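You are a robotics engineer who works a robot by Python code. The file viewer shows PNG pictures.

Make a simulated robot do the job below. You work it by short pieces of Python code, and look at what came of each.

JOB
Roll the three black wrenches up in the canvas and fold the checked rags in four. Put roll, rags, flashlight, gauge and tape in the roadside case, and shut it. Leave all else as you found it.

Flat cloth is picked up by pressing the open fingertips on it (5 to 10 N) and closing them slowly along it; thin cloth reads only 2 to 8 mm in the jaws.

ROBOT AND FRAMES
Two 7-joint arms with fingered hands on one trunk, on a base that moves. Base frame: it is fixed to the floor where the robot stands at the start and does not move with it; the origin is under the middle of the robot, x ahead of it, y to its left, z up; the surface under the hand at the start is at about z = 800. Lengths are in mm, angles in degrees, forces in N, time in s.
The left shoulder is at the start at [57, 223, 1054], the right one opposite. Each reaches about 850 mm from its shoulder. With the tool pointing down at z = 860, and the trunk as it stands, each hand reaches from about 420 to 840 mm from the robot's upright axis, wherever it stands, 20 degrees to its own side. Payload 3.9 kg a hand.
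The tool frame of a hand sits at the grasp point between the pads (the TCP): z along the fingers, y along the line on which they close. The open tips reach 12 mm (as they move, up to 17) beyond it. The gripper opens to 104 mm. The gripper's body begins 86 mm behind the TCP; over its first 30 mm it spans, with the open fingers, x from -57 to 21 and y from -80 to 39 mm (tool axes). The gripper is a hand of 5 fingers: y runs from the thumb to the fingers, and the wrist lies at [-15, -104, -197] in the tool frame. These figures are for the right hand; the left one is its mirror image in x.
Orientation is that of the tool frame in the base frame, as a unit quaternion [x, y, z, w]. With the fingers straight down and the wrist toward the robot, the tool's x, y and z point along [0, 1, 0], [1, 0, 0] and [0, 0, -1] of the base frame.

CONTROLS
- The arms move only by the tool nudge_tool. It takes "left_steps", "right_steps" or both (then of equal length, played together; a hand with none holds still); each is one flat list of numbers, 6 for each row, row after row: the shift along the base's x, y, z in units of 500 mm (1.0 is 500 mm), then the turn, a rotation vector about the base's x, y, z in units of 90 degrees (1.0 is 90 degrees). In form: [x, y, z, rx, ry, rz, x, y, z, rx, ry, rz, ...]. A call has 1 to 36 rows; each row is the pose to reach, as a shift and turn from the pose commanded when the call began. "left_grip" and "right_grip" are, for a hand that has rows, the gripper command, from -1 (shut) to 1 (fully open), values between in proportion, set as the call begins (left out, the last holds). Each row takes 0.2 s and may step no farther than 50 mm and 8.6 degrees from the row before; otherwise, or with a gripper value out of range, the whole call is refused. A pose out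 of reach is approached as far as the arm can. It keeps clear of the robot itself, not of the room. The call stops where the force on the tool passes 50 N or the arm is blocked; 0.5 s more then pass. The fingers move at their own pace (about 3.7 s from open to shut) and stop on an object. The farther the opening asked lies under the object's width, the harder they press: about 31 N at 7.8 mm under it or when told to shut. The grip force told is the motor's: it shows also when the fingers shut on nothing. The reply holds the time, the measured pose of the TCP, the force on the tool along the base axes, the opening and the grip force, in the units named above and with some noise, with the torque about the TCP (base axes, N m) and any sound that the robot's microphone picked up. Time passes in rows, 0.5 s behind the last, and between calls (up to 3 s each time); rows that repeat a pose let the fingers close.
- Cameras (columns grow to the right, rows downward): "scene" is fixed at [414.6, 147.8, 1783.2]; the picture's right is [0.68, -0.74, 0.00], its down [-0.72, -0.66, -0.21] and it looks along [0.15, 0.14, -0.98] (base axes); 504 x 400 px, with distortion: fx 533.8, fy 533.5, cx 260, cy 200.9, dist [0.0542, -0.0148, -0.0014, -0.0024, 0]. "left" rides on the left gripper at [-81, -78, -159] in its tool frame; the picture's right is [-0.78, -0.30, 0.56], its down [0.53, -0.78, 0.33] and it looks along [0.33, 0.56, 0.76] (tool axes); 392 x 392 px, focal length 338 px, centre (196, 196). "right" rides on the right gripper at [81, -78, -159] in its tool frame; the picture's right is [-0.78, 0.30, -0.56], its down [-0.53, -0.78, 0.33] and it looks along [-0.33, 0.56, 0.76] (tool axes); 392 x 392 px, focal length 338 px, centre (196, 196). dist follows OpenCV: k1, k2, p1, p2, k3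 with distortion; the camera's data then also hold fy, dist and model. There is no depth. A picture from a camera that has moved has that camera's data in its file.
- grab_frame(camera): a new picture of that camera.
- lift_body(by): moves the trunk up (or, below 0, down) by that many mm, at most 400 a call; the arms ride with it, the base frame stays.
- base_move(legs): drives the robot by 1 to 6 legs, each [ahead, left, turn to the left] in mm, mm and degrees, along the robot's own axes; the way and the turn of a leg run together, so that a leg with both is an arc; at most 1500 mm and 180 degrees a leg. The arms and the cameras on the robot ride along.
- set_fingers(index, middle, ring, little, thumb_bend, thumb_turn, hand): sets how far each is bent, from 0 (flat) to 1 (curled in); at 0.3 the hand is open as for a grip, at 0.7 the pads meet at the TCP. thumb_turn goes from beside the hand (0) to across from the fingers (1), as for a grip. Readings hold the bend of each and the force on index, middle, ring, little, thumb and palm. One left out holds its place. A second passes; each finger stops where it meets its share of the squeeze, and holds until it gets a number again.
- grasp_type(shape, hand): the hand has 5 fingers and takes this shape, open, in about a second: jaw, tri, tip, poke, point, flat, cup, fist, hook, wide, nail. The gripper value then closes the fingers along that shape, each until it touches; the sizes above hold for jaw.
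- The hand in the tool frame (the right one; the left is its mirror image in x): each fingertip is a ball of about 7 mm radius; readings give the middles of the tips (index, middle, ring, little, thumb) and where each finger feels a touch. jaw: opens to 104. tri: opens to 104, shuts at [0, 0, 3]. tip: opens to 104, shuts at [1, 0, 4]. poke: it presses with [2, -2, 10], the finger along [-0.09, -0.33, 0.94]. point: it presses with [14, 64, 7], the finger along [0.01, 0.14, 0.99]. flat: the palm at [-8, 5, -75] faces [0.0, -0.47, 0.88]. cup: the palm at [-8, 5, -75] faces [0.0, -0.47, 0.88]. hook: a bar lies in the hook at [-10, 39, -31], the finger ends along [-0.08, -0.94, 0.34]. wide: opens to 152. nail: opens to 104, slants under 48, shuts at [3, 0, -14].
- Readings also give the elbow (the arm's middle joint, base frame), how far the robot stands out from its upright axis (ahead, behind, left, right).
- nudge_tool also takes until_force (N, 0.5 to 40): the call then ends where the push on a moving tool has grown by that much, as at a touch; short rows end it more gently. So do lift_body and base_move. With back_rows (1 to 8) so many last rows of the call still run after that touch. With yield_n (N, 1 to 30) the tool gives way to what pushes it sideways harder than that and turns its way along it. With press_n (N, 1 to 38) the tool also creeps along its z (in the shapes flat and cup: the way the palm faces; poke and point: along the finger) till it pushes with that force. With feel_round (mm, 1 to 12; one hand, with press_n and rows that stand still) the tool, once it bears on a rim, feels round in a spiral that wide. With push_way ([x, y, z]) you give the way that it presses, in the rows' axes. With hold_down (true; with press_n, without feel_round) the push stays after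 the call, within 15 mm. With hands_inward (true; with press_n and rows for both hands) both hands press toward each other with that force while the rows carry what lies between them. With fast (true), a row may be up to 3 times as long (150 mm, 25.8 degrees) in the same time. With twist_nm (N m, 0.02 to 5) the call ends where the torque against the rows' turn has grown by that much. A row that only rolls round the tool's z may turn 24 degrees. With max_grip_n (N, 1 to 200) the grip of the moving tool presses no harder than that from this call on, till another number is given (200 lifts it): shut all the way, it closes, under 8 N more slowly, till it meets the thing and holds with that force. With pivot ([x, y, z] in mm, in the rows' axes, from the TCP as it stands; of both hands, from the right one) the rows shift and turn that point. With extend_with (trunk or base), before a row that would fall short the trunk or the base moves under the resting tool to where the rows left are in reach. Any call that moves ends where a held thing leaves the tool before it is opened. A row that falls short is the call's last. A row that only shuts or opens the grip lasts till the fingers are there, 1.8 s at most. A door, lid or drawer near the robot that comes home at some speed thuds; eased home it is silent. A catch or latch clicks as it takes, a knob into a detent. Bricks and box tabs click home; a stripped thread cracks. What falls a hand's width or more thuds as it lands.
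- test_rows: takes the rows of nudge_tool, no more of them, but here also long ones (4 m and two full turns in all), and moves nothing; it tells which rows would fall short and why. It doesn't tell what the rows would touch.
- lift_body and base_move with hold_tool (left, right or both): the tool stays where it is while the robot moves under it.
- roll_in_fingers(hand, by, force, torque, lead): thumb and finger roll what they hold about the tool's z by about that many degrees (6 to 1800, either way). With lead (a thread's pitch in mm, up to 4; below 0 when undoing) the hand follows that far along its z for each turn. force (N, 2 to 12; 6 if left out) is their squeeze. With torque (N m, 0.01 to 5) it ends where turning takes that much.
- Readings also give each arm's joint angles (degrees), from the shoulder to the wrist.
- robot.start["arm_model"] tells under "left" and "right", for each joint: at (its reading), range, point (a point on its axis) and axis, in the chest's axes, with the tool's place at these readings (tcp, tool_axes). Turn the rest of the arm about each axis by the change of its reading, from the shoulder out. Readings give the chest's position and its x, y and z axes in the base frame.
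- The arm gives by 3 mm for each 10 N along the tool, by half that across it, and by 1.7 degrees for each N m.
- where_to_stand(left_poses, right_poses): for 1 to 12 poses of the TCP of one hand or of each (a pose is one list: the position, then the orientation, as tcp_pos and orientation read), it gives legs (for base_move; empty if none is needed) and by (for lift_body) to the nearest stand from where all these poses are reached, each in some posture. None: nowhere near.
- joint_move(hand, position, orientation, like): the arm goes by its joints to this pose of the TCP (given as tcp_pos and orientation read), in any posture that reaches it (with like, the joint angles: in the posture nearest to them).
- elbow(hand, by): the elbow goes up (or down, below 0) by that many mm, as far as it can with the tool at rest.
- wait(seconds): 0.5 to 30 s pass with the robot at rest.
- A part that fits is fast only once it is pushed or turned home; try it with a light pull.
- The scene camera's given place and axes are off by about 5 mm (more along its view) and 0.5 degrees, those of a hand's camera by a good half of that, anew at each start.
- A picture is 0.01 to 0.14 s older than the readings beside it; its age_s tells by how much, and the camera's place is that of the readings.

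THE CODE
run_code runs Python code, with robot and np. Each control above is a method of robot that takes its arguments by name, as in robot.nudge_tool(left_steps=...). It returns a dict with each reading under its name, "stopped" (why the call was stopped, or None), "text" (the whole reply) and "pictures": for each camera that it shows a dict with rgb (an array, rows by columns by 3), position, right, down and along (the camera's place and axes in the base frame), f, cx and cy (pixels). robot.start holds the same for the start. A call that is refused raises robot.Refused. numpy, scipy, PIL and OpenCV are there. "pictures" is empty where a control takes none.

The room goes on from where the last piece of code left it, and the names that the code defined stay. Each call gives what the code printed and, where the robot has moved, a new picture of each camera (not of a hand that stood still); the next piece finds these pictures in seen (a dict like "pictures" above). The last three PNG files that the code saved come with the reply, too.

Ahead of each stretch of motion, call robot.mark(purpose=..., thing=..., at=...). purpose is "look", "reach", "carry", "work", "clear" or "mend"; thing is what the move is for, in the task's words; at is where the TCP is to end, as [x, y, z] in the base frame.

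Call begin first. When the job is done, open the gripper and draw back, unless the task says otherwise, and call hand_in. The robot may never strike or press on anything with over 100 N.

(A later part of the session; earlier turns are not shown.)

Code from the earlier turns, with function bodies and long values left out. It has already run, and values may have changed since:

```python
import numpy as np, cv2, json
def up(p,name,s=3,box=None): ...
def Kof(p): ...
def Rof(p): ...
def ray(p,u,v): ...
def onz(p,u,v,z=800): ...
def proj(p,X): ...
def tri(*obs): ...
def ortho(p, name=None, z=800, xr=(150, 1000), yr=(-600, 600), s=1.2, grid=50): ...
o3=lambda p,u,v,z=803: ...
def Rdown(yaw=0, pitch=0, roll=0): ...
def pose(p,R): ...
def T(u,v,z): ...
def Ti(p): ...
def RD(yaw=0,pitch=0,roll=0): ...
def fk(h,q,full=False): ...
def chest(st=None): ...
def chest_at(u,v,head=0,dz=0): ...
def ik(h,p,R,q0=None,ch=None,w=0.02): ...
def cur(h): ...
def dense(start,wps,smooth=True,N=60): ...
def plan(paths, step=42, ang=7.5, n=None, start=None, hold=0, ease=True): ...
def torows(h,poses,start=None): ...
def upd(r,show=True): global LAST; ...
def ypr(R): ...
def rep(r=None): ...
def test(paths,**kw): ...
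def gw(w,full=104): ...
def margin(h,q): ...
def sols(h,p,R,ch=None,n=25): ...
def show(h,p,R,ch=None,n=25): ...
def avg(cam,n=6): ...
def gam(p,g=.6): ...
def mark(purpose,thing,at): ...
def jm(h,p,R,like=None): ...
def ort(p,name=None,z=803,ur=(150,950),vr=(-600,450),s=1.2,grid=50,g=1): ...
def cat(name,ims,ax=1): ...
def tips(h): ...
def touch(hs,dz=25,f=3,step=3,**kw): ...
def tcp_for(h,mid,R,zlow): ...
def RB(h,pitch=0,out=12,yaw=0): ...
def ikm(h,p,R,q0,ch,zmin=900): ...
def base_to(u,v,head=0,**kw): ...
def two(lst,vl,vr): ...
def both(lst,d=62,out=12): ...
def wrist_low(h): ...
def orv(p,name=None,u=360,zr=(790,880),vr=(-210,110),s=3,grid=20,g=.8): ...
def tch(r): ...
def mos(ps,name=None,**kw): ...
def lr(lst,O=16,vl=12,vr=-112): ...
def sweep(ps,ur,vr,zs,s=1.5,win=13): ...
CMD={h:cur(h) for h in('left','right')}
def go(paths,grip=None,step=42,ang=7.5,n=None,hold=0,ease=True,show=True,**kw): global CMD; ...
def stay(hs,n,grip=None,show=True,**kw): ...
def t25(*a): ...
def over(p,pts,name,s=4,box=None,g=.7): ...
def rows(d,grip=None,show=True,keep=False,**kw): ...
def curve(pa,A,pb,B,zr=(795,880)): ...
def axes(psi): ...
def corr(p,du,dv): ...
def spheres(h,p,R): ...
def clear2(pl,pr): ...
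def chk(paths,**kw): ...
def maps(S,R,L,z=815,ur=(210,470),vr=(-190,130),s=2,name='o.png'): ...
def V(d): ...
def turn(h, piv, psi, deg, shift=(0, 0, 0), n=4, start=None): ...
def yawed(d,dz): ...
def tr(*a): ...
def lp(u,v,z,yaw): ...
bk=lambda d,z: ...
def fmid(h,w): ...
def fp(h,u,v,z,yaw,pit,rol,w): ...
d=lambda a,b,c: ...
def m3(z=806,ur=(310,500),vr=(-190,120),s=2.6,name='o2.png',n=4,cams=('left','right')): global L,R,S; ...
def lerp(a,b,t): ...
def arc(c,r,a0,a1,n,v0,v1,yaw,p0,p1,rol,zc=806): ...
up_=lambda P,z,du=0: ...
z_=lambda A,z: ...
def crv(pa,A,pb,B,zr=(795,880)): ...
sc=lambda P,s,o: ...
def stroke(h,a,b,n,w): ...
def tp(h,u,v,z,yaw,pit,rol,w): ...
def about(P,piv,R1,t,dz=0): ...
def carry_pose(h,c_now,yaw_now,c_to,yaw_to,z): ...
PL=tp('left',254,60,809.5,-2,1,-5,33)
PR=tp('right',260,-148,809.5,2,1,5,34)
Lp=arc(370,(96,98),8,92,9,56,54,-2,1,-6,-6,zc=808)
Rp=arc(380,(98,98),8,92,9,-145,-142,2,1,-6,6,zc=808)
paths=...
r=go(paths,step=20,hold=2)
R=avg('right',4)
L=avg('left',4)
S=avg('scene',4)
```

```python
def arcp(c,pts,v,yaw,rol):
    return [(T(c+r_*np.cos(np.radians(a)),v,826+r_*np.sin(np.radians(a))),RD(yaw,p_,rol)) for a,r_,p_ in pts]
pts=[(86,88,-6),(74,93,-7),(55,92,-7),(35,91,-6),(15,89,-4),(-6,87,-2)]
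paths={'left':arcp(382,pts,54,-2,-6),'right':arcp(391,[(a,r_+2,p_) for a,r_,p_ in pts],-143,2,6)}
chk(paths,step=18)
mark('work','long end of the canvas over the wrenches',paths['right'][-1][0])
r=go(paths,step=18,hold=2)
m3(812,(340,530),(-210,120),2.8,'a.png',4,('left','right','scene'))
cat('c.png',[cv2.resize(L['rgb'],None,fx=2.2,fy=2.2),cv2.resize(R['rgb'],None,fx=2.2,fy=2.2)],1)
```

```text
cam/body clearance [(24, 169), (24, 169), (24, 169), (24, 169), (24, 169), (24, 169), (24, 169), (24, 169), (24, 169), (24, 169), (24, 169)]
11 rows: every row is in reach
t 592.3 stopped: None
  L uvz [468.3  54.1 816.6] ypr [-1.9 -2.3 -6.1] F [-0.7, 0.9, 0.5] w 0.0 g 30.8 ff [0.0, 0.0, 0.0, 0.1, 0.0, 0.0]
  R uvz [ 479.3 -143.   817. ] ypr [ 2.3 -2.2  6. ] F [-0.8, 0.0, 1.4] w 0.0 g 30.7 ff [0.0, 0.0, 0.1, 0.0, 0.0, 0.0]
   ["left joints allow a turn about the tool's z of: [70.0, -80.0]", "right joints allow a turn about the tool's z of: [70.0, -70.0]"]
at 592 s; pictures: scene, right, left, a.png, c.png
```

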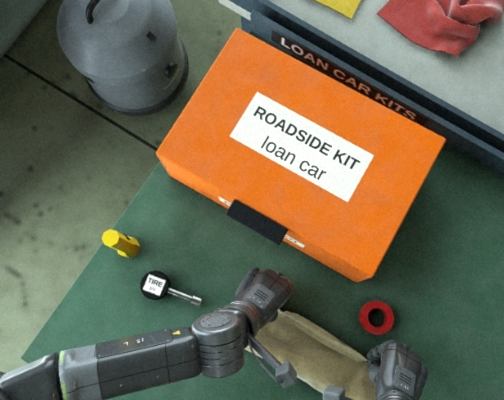

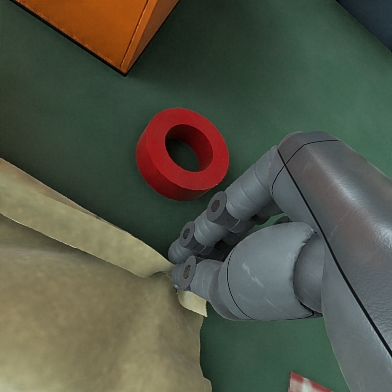

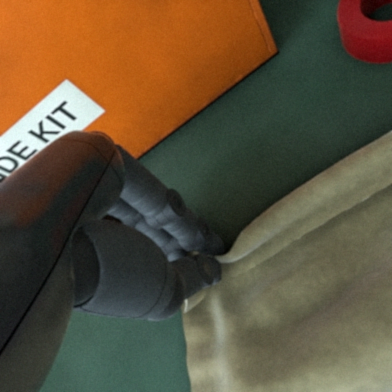

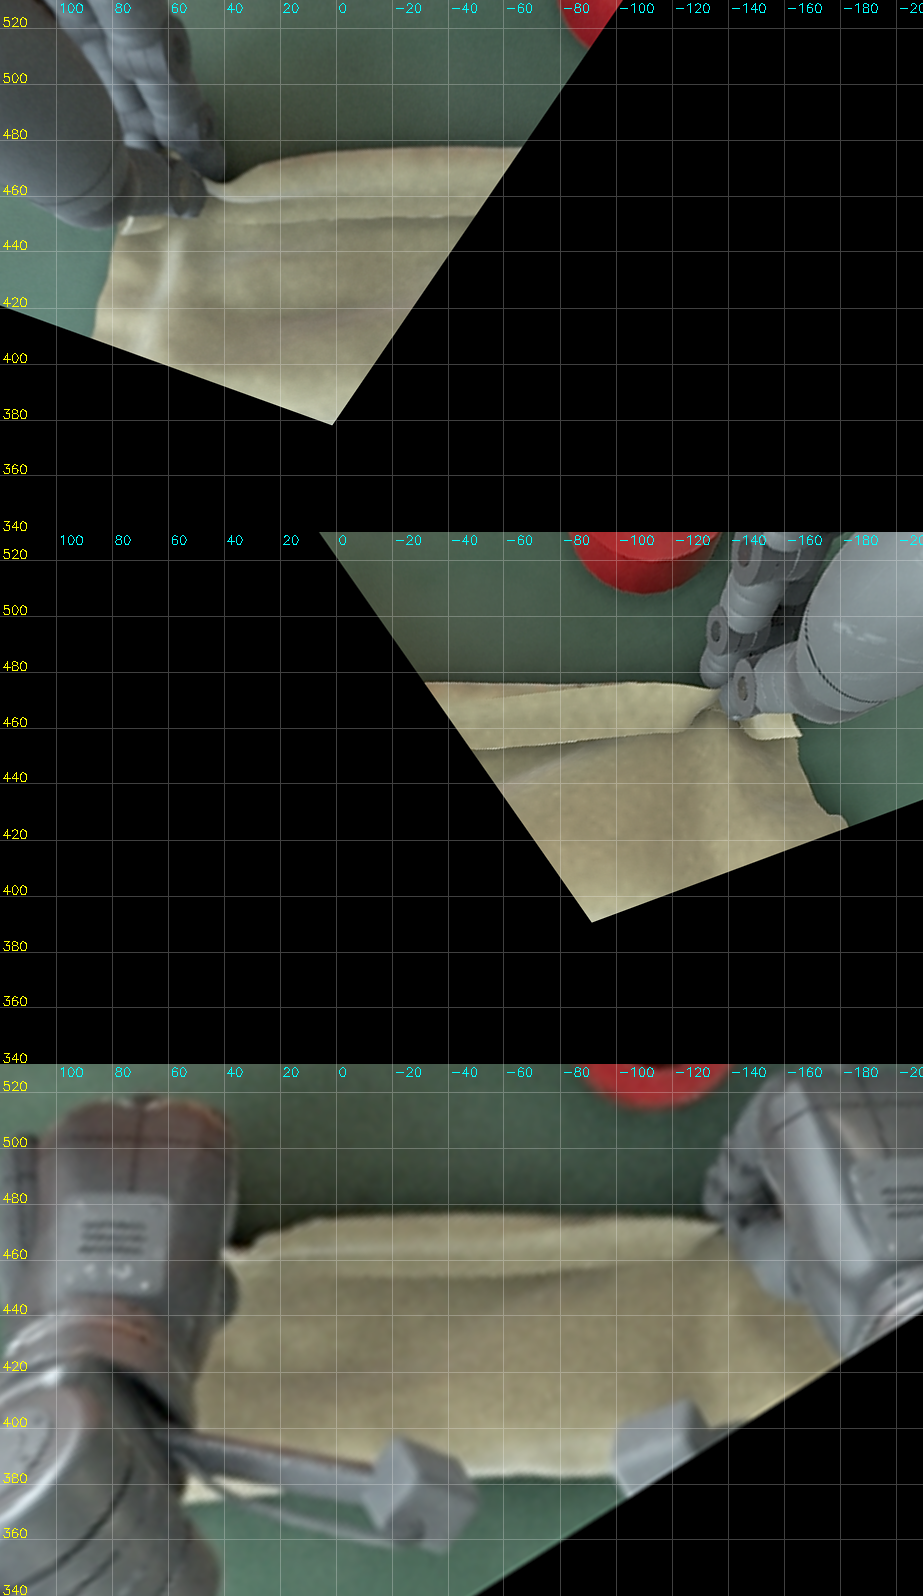

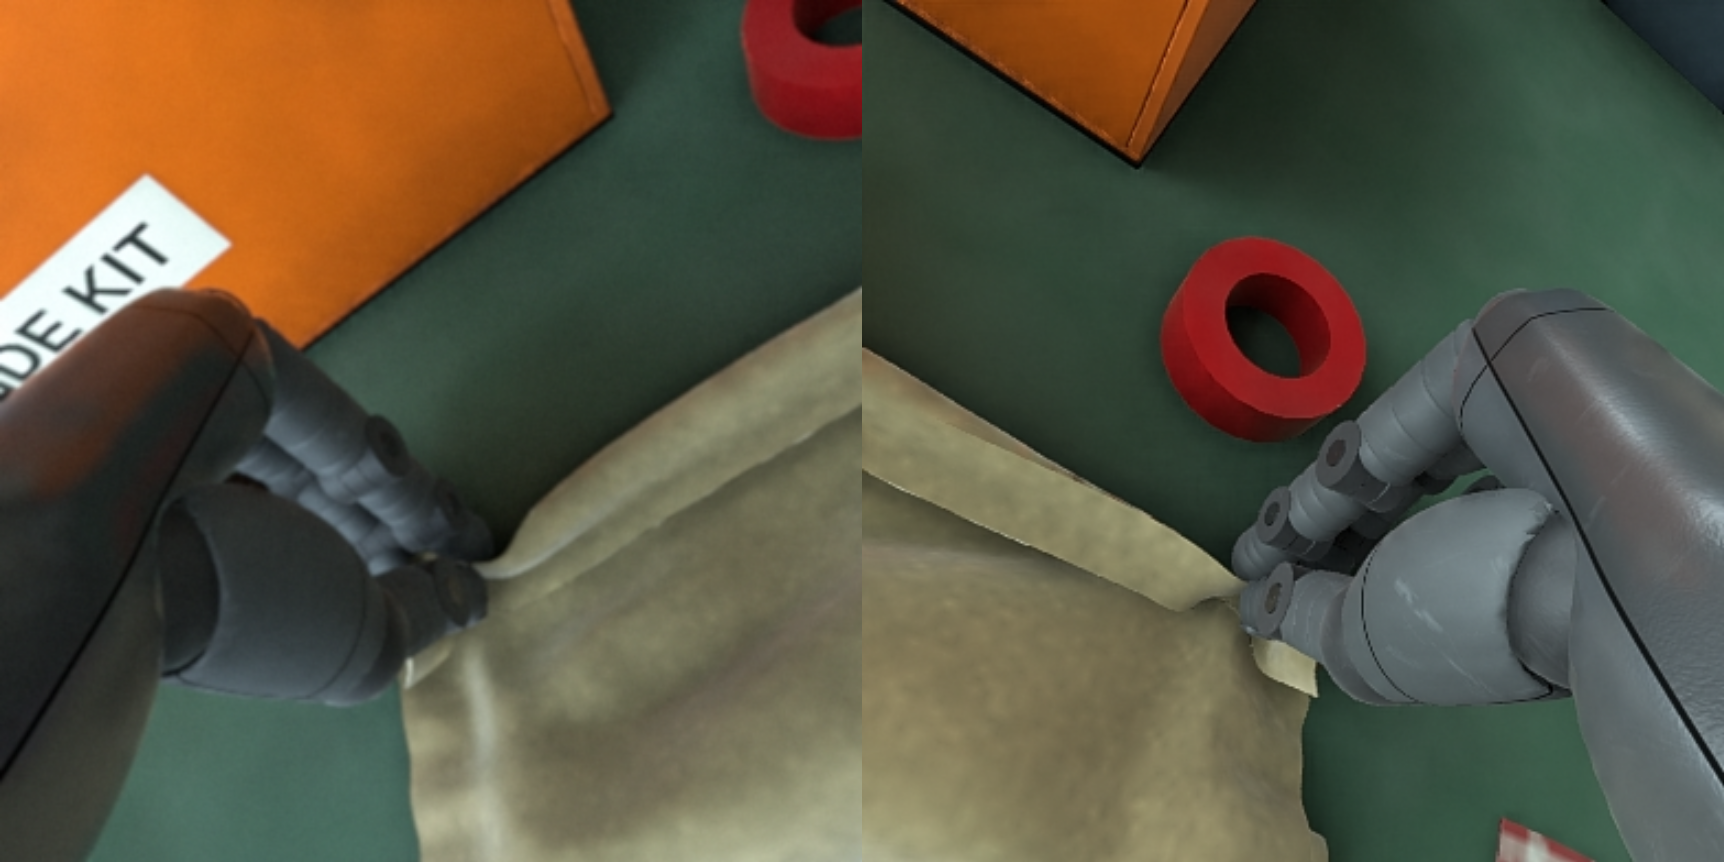

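```python
for h in('left','right'): CMD[h]=cur(h)
pl,Rl=CMD['left'];pr,Rr=CMD['right']
mark('clear','long end of the canvas',pr+d(0,0,25))
r=rows({'left':[(pl+d(a,0,z),Rl) for a,z in ((0,0),(2,1),(5,3),(8,8),(8,18))],'right':[(pr+d(a,b,z),Rr) for a,b,z in ((0,0,0),(1,0,1),(3,-1,4),(5,-2,10),(5,-2,20))]},grip={'left':gw(50),'right':gw(50)},keep=True)
PL=tp('left',364,43,850,2,1,-8,50);PR=tp('right',376,-138,850,4,1,8,50)
mark('reach','ends of the canvas roll',PR[0])
paths={'left':[(T(455,52,860),RD(-1,-1,-7)),PL],'right':[(T(465,-143,860),RD(3,-1,7)),PR]}
chk(paths,step=24)
r=go(paths,step=24)
print(tips('left').round(1));print(tips('right').round(1))
m3(812,(340,530),(-210,120),2.8,'a.png',4,('left','right','scene'))
cat('c.png',[cv2.resize(L['rgb'],None,fx=2.2,fy=2.2),cv2.resize(R['rgb'],None,fx=2.2,fy=2.2)],1)
```

```text
t 594.5 stopped: None
  L uvz [476.1  54.  834.1] ypr [-1.9 -2.5 -6.1] F [-0.6, 0.9, 0.1] w 49.4 g 0.0 ff [0.0, 0.1, 0.1, 0.0, 0.1, 0.0]
  R uvz [ 484.3 -144.5  836.4] ypr [ 2.3 -2.2  6. ] F [0.0, -0.2, 0.1] w 50.0 g 0.1 ff [0.0, 0.1, 0.0, 0.0, 0.0, 0.0]
   ["left joints allow a turn about the tool's z of: [70.0, -70.0]", "right joints allow a turn about the tool's z of: [70.0, -70.0]"]
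cam/body clearance [(26, 171), (27, 169), (22, 165), (18, 160), (15, 158)]
5 rows: every row is in reach
t 596.0 stopped: None
  L uvz [397.2  44.4 853.2] ypr [ 2.   1.1 -8.1] F [-0.6, 0.8, 0.3] w 49.4 g 0.1 ff [0.0, 0.0, 0.1, 0.0, 0.0, 0.0]
  R uvz [ 409.5 -137.4  853.3] ypr [3.7 0.8 7.5] F [0.0, -0.1, 0.2] w 50.0 g 0.1 ff [0.1, 0.0, 0.0, 0.1, 0.0, 0.0]
   ["left joints allow a turn about the tool's z of: [130.0, -120.0]", "right joints allow a turn about the tool's z of: [120.0, -110.0]"]
[[429.4  39.  850.7]
 [428.3  55.6 847.9]
 [429.3  72.2 850.2]
 [430.1  88.7 859.9]
 [364.4  42.1 849.3]]
[[ 441.3 -129.1  850.7]
 [ 442.2 -146.3  848.1]
 [ 443.1 -162.9  849.6]
 [ 445.5 -178.9  860.7]
 [ 376.7 -139.2  850.7]]
at 596 s; pictures: scene, right, left, a.png, c.png
```

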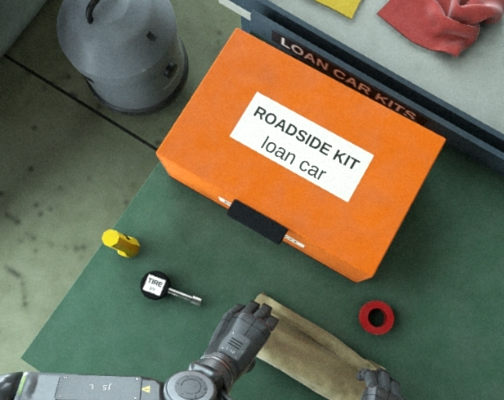

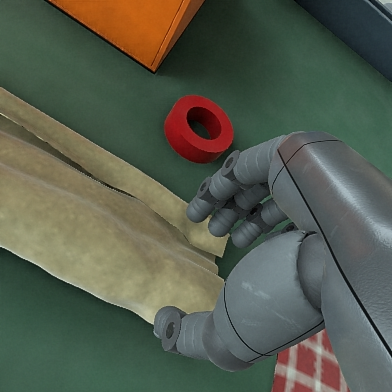

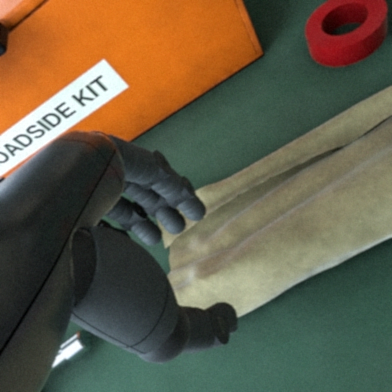

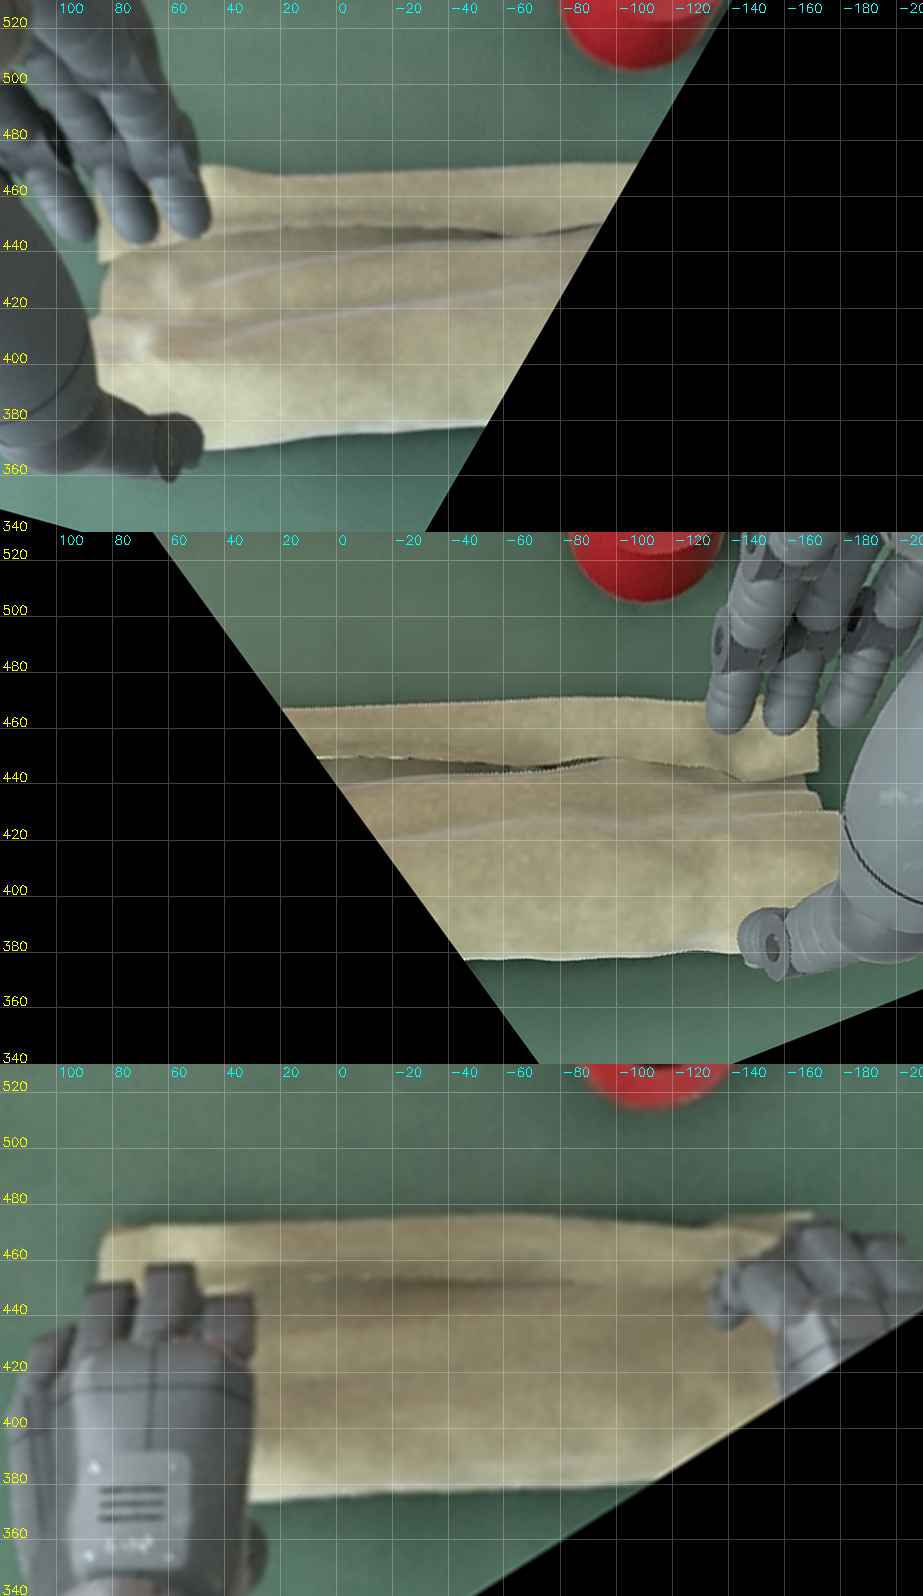

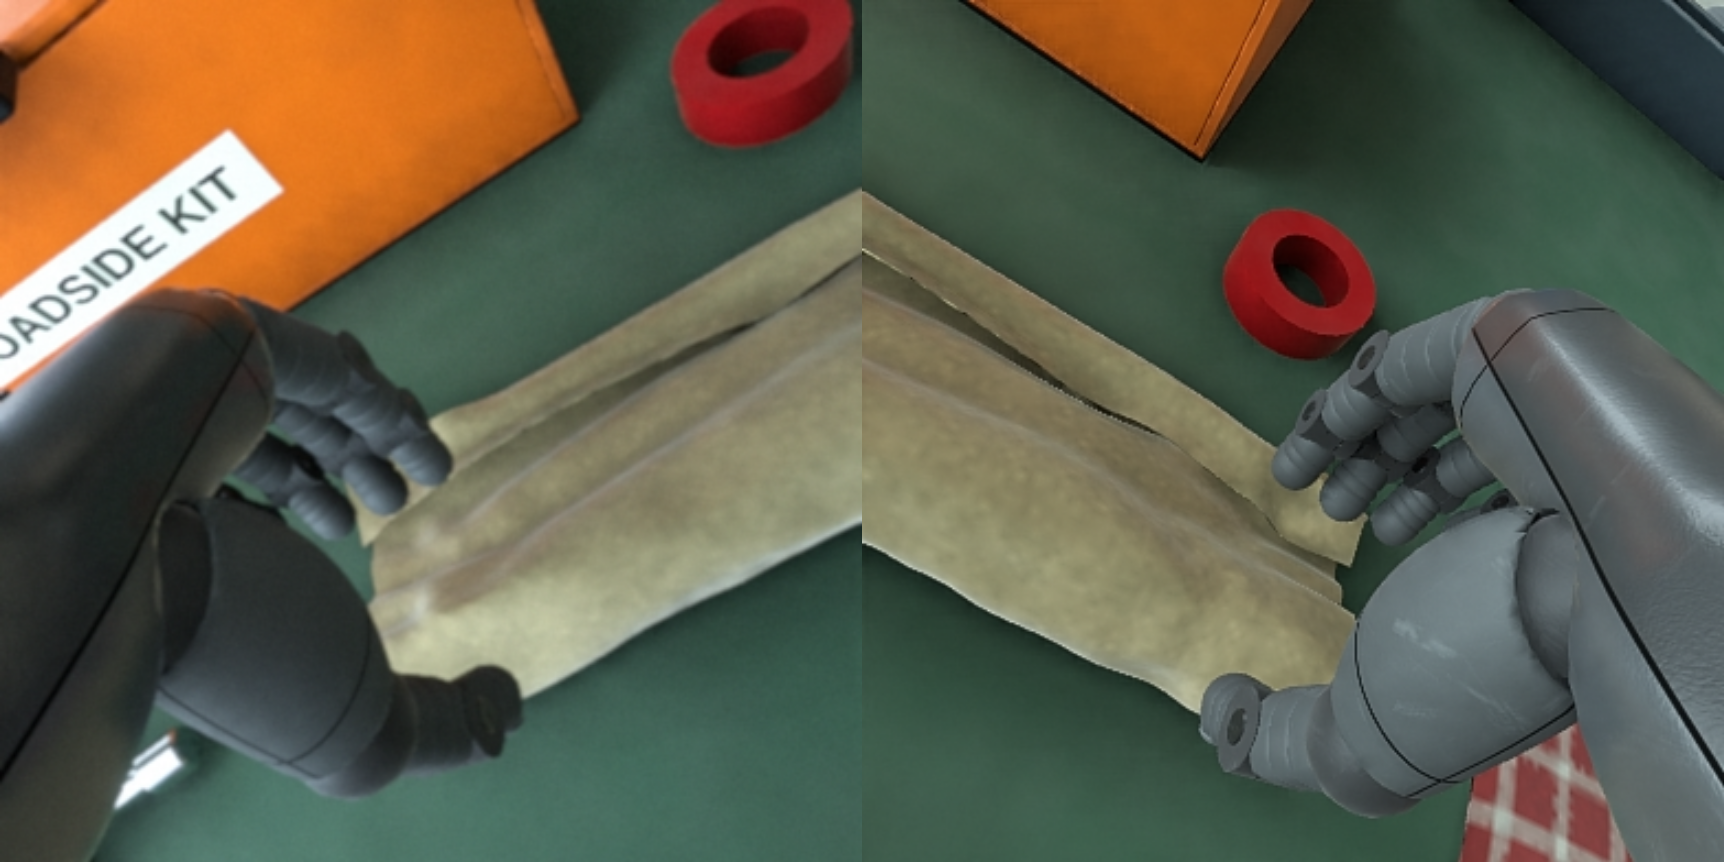

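```python
import scipy.ndimage as ndi
def hp(im,s=6):
    g=im.astype(np.float32).mean(2);m=(g>5).astype(np.float32);b=cv2.GaussianBlur(g,(0,0),s)/np.maximum(cv2.GaussianBlur(m,(0,0),s),1e-3)
    return cv2.GaussianBlur((g-b)*m,(0,0),1.5),m
def prof(A,B,ur,vr,zs=np.arange(798,846,1.5),s=2,win=(5,30)):
    C=[]
    for z in zs:
        a,ma=hp(ort(A,None,z=z,ur=ur,vr=vr,s=s,grid=0));b,mb=hp(ort(B,None,z=z,ur=ur,vr=vr,s=s,grid=0))
        m=ndi.binary_erosion(ma*mb>0,iterations=5)
        f=lambda x:ndi.uniform_filter((x*m).sum(1),int(win[0]*s))
        C.append(f(a*b)/np.sqrt(f(a*a)*f(b*b)+1e-6))
    C=np.array(C);us=ur[1]-(np.arange(C.shape[1])+.5)/s
    return us,zs,C
L=avg('left',8);R=avg('right',8)
ims=[]
for vr in((-35,0),(-70,-35)):
    us,zs,C=prof(L,R,(360,490),vr)
    im=cv2.resize(np.clip(C[::-1,::-1]*255,0,255).astype(np.uint8),(130*7,int(48*7)),interpolation=cv2.INTER_NEAREST)
    im=cv2.applyColorMap(im,cv2.COLORMAP_JET)[:,:,::-1].copy()
    for u in range(360,490,10): cv2.putText(im,str(u),((u-360)*7,12),0,.4,(255,255,255),1)
    for z in range(800,846,10): cv2.putText(im,str(z),(2,int((845.25-z)*7)),0,.4,(255,255,255),1)
    ims.append(im)
cat('a.png',ims,0)
```

```text
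at 596 s; pictures: a.png
```

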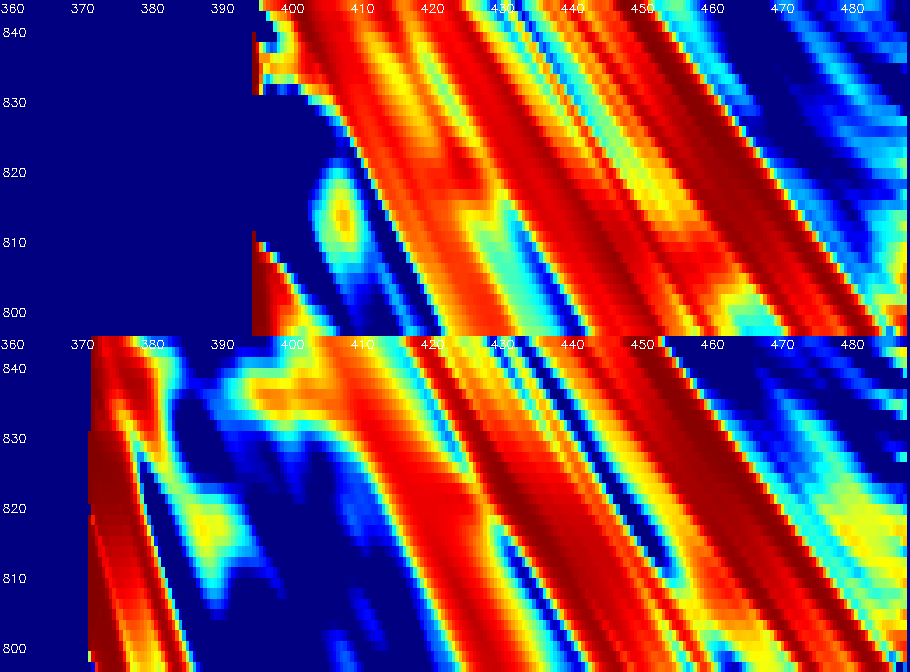

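```python
PL=tp('left',362,42,810,2,1,-8,50);PR=tp('right',371,-137,810.5,3,1,8,50)
mark('reach','ends of the canvas roll',PR[0])
paths={'left':[PL],'right':[PR]}
chk(paths,step=14)
r=go(paths,step=12,hold=1);tch(r)
print(tips('left').round(1));print(tips('right').round(1))
m3(812,(340,530),(-210,120),2.8,'a.png',4,('left','right','scene'))
cat('c.png',[cv2.resize(L['rgb'],None,fx=2.2,fy=2.2),cv2.resize(R['rgb'],None,fx=2.2,fy=2.2)],1)
```

```text
cam/body clearance [(14, 159), (13, 158), (12, 157)]
3 rows: every row is in reach
t 597.3 stopped: None
  L uvz [395.2  43.8 813.8] ypr [ 1.9  1.1 -8.1] F [-0.7, 0.8, 0.7] w 49.4 g 0.1 ff [0.0, 0.4, 0.0, 0.0, 0.0, 0.0]
  R uvz [ 403.4 -134.7  813.6] ypr [3.4 0.9 8.3] F [-0.1, -0.1, 0.4] w 50.0 g 0.2 ff [0.1, 0.0, 0.0, 0.0, 0.0, 0.1]
   ["left joints allow a turn about the tool's z of: [30.0, -120.0]", "right joints allow a turn about the tool's z of: [120.0, -120.0]"]
['left_touch: [-, [14.3, 30.2, 12.2], -, -, -]']
[[427.4  38.4 811.3]
 [426.3  55.  808.5]
 [427.3  71.6 810.8]
 [428.1  88.1 820.5]
 [362.3  41.6 809.9]]
[[ 435.2 -126.5  811.1]
 [ 436.1 -143.7  808.3]
 [ 436.9 -160.3  809.6]
 [ 439.1 -176.4  820.4]
 [ 370.6 -136.3  811. ]]
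at 597 s; pictures: scene, right, left, a.png, c.png
```

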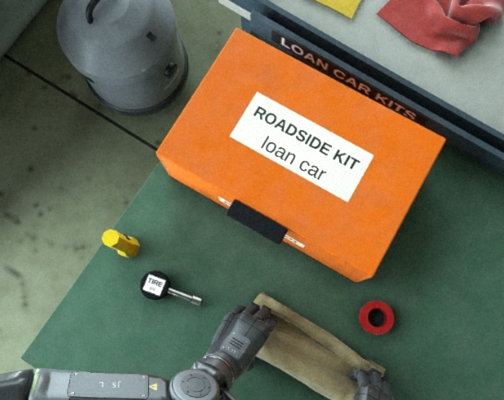

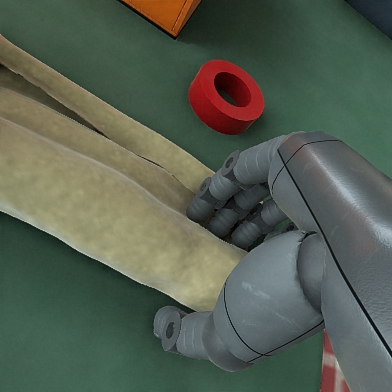

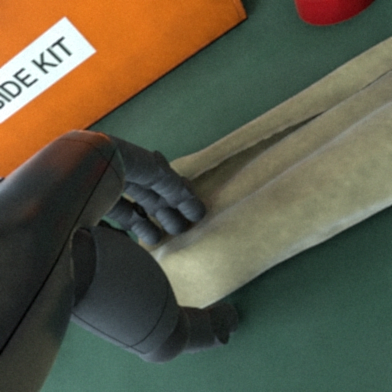

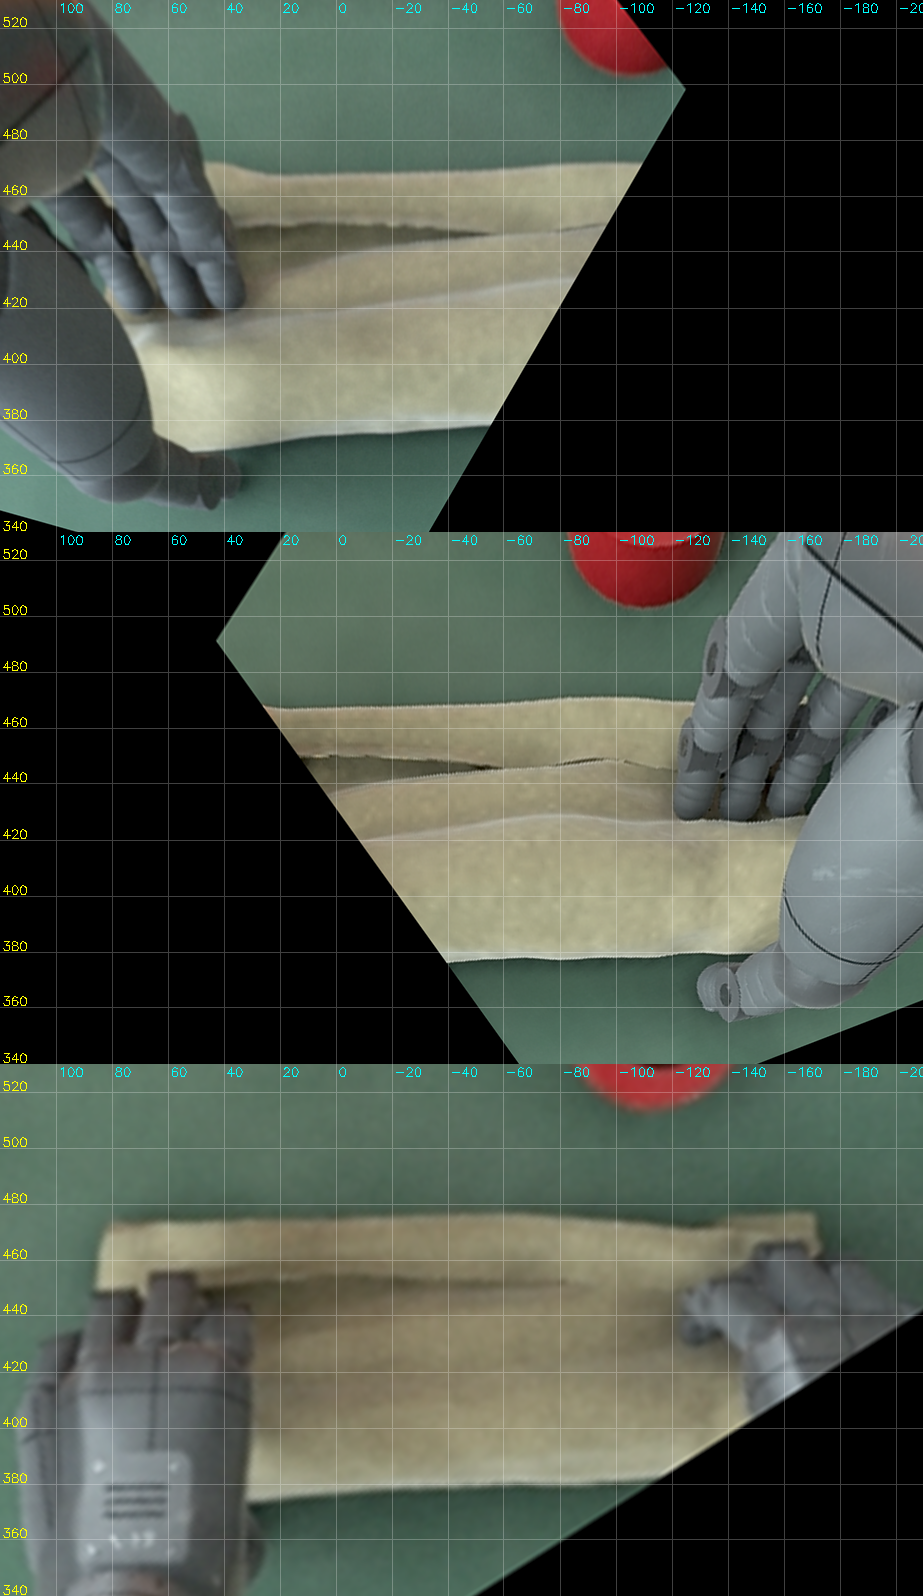

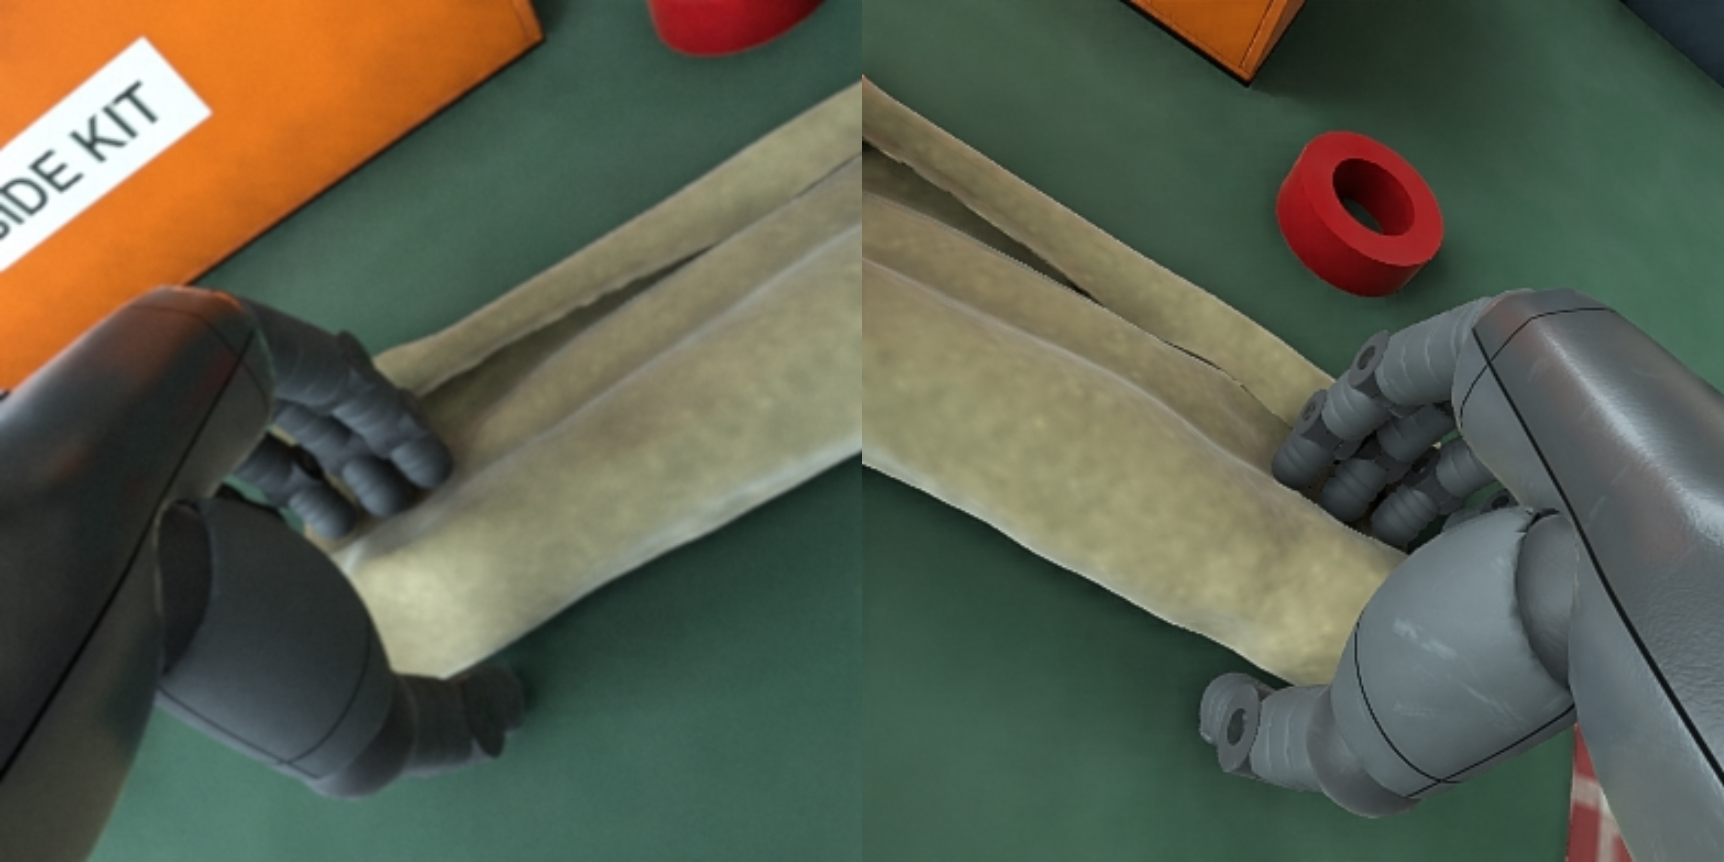

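```python
mark('work','canvas roll',cur('right')[0])
r=stay(['left','right'],8,-1,max_grip_n=22);tch(r)
print(tips('left').round(1));print(tips('right').round(1))
m3(812,(340,530),(-210,120),2.8,'a.png',4,('left','right','scene'))
cat('c.png',[cv2.resize(L['rgb'],None,fx=2.2,fy=2.2),cv2.resize(R['rgb'],None,fx=2.2,fy=2.2)],1)
```

```text
t 601.6 stopped: None
  L uvz [395.5  43.  818.6] ypr [ 1.6  1.2 -8. ] F [-0.8, 0.4, 9.2] w 0.0 g 21.9 ff [0.2, 0.0, 0.1, 0.1, 6.0, 0.0]
  R uvz [ 403.8 -135.   815.9] ypr [3.5 1.1 8.4] F [1.4, -0.2, 3.8] w 11.1 g 5.1 ff [0.2, 0.0, 0.0, 0.0, 0.2, 0.0]
   ["left joints allow a turn about the tool's z of: [30.0, -120.0]", "right joints allow a turn about the tool's z of: [120.0, -120.0]"]
['left_touch: [-, -, -, -, [-0.4, -17.3, 10.9]]']
[[392.8  36.6 817.8]
 [395.5  49.8 814.6]
 [399.3  70.2 814.7]
 [396.3  86.4 824.3]
 [378.   42.4 815.2]]
[[ 413.4 -127.5  813.5]
 [ 417.7 -144.2  809.6]
 [ 419.2 -161.8  810.9]
 [ 413.  -178.9  821.4]
 [ 384.2 -135.5  811.8]]
at 602 s; pictures: scene, right, left, a.png, c.png
```

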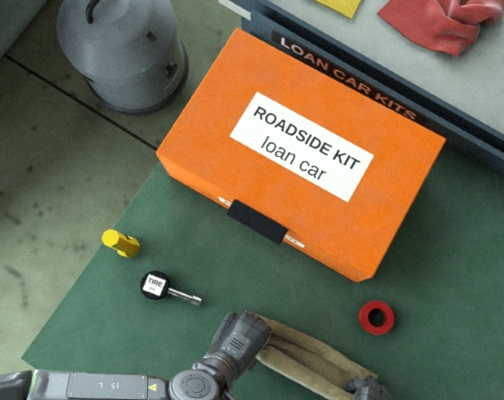

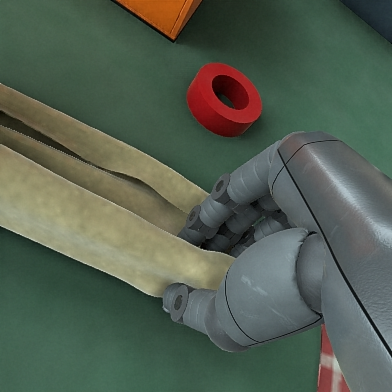

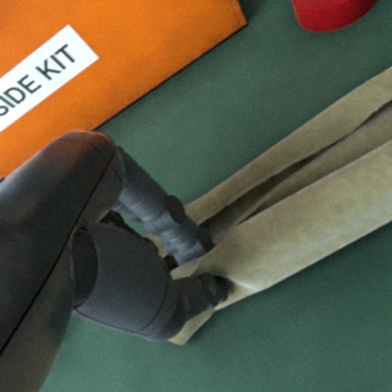

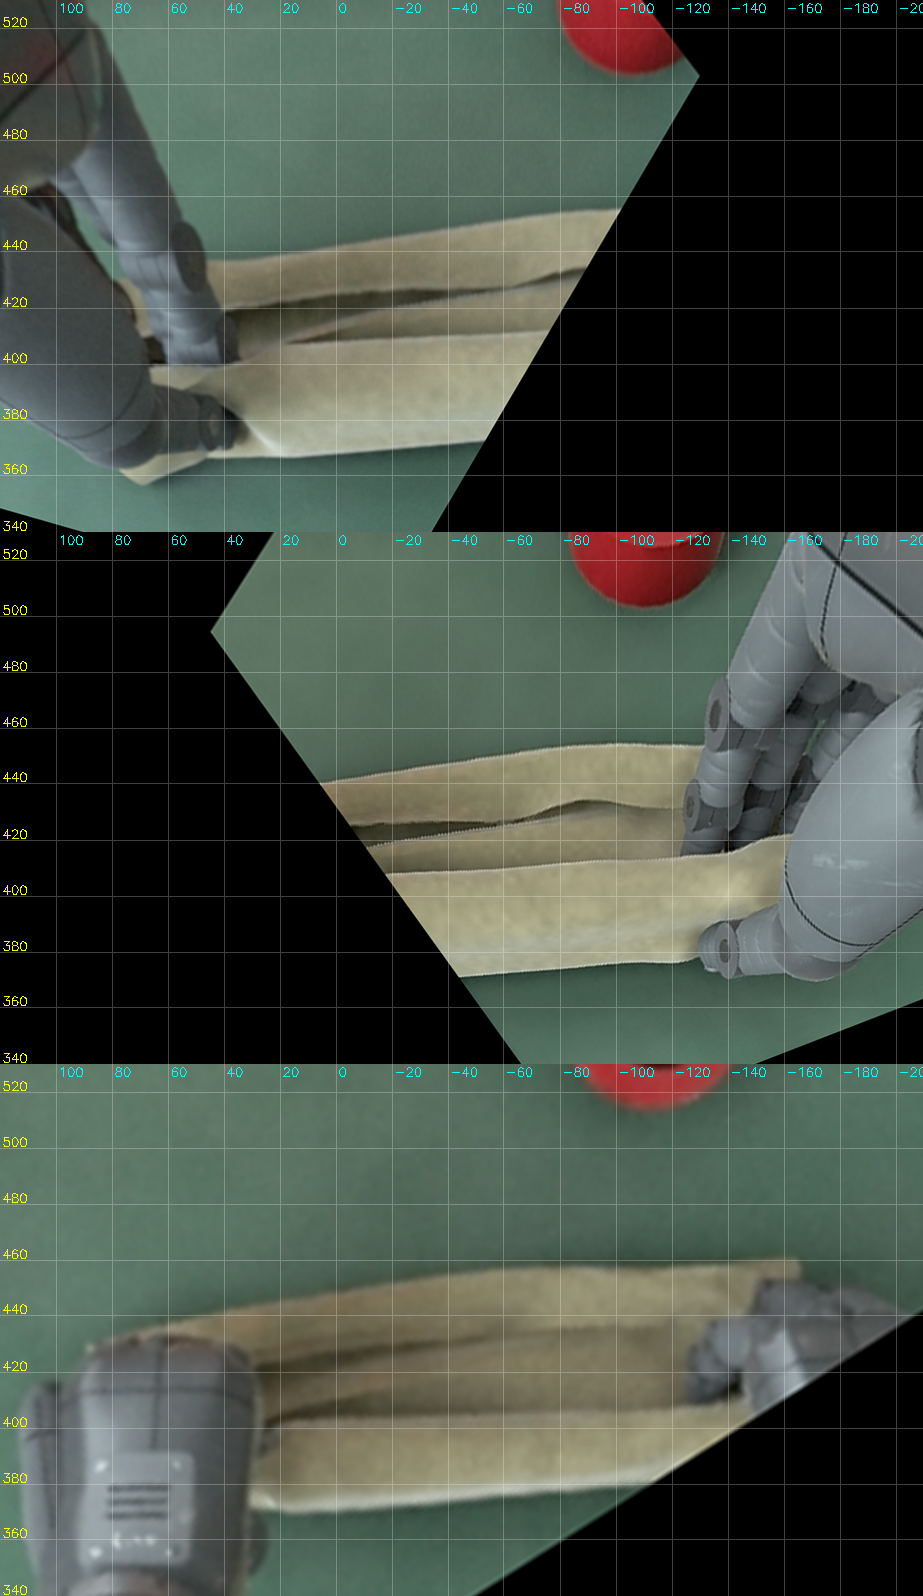

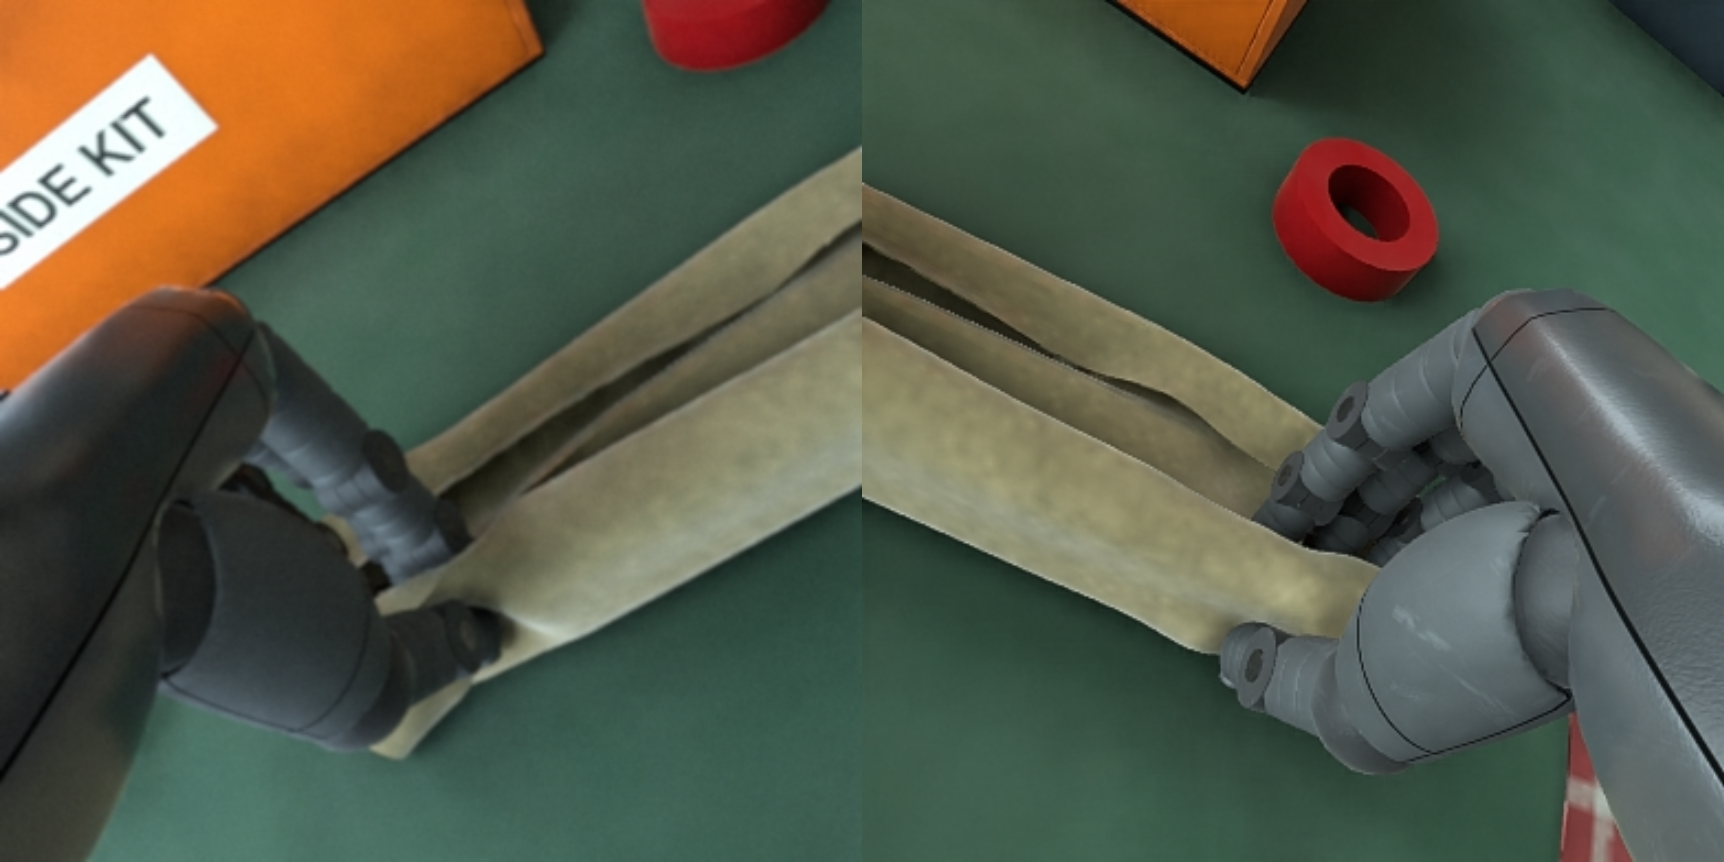

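```python
for h in('left','right'): CMD[h]=cur(h)
pl,Rl=CMD['left'];pr,Rr=CMD['right']
mark('work','canvas roll',pr+d(0,0,24))
r=rows({'left':[(pl+d(0,0,z),Rl) for z in (2,7,14,22,22,22)],'right':[(pr+d(0,0,z),Rr) for z in (2,7,14,22,22,22)]},grip={'left':-1,'right':-1},keep=True,max_grip_n=200);tch(r)
print(tips('left').round(1));print(tips('right').round(1))
print(r['left_wrist_torque'],r['right_wrist_torque'])
m3(825,(340,490),(-210,120),2.8,'a.png',4,('left','right','scene'))
cat('c.png',[cv2.resize(L['rgb'],None,fx=2.2,fy=2.2),cv2.resize(R['rgb'],None,fx=2.2,fy=2.2)],1)
```

```text
t 603.6 stopped: None
  L uvz [394.9  43.6 834.9] ypr [ 1.9  1.1 -8.1] F [-0.2, -0.4, -1.8] w 0.0 g 14.4 ff [0.1, 0.0, 0.1, 0.1, 0.1, 0.0]
  R uvz [ 403.1 -134.8  835. ] ypr [3.5 0.9 8.3] F [-0.9, 0.9, -2.5] w 8.2 g 3.2 ff [0.0, 0.1, 0.1, 0.1, 0.1, 0.1]
   ["left joints allow a turn about the tool's z of: [130.0, -130.0]", "right joints allow a turn about the tool's z of: [120.0, -120.0]"]
[]
[[396.6  36.1 831.8]
 [393.7  55.2 829.7]
 [394.1  70.2 832.4]
 [395.5  87.  840.6]
 [381.9  41.4 831.7]]
[[ 412.7 -127.4  832.5]
 [ 413.8 -143.9  829.7]
 [ 418.5 -161.6  830.1]
 [ 412.4 -178.7  840.6]
 [ 387.3 -134.7  832.1]]
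[-0.09, -0.13, -0.03] [0.02, 0.0, 0.04]
at 607 s; pictures: scene, right, left, a.png, c.png
```

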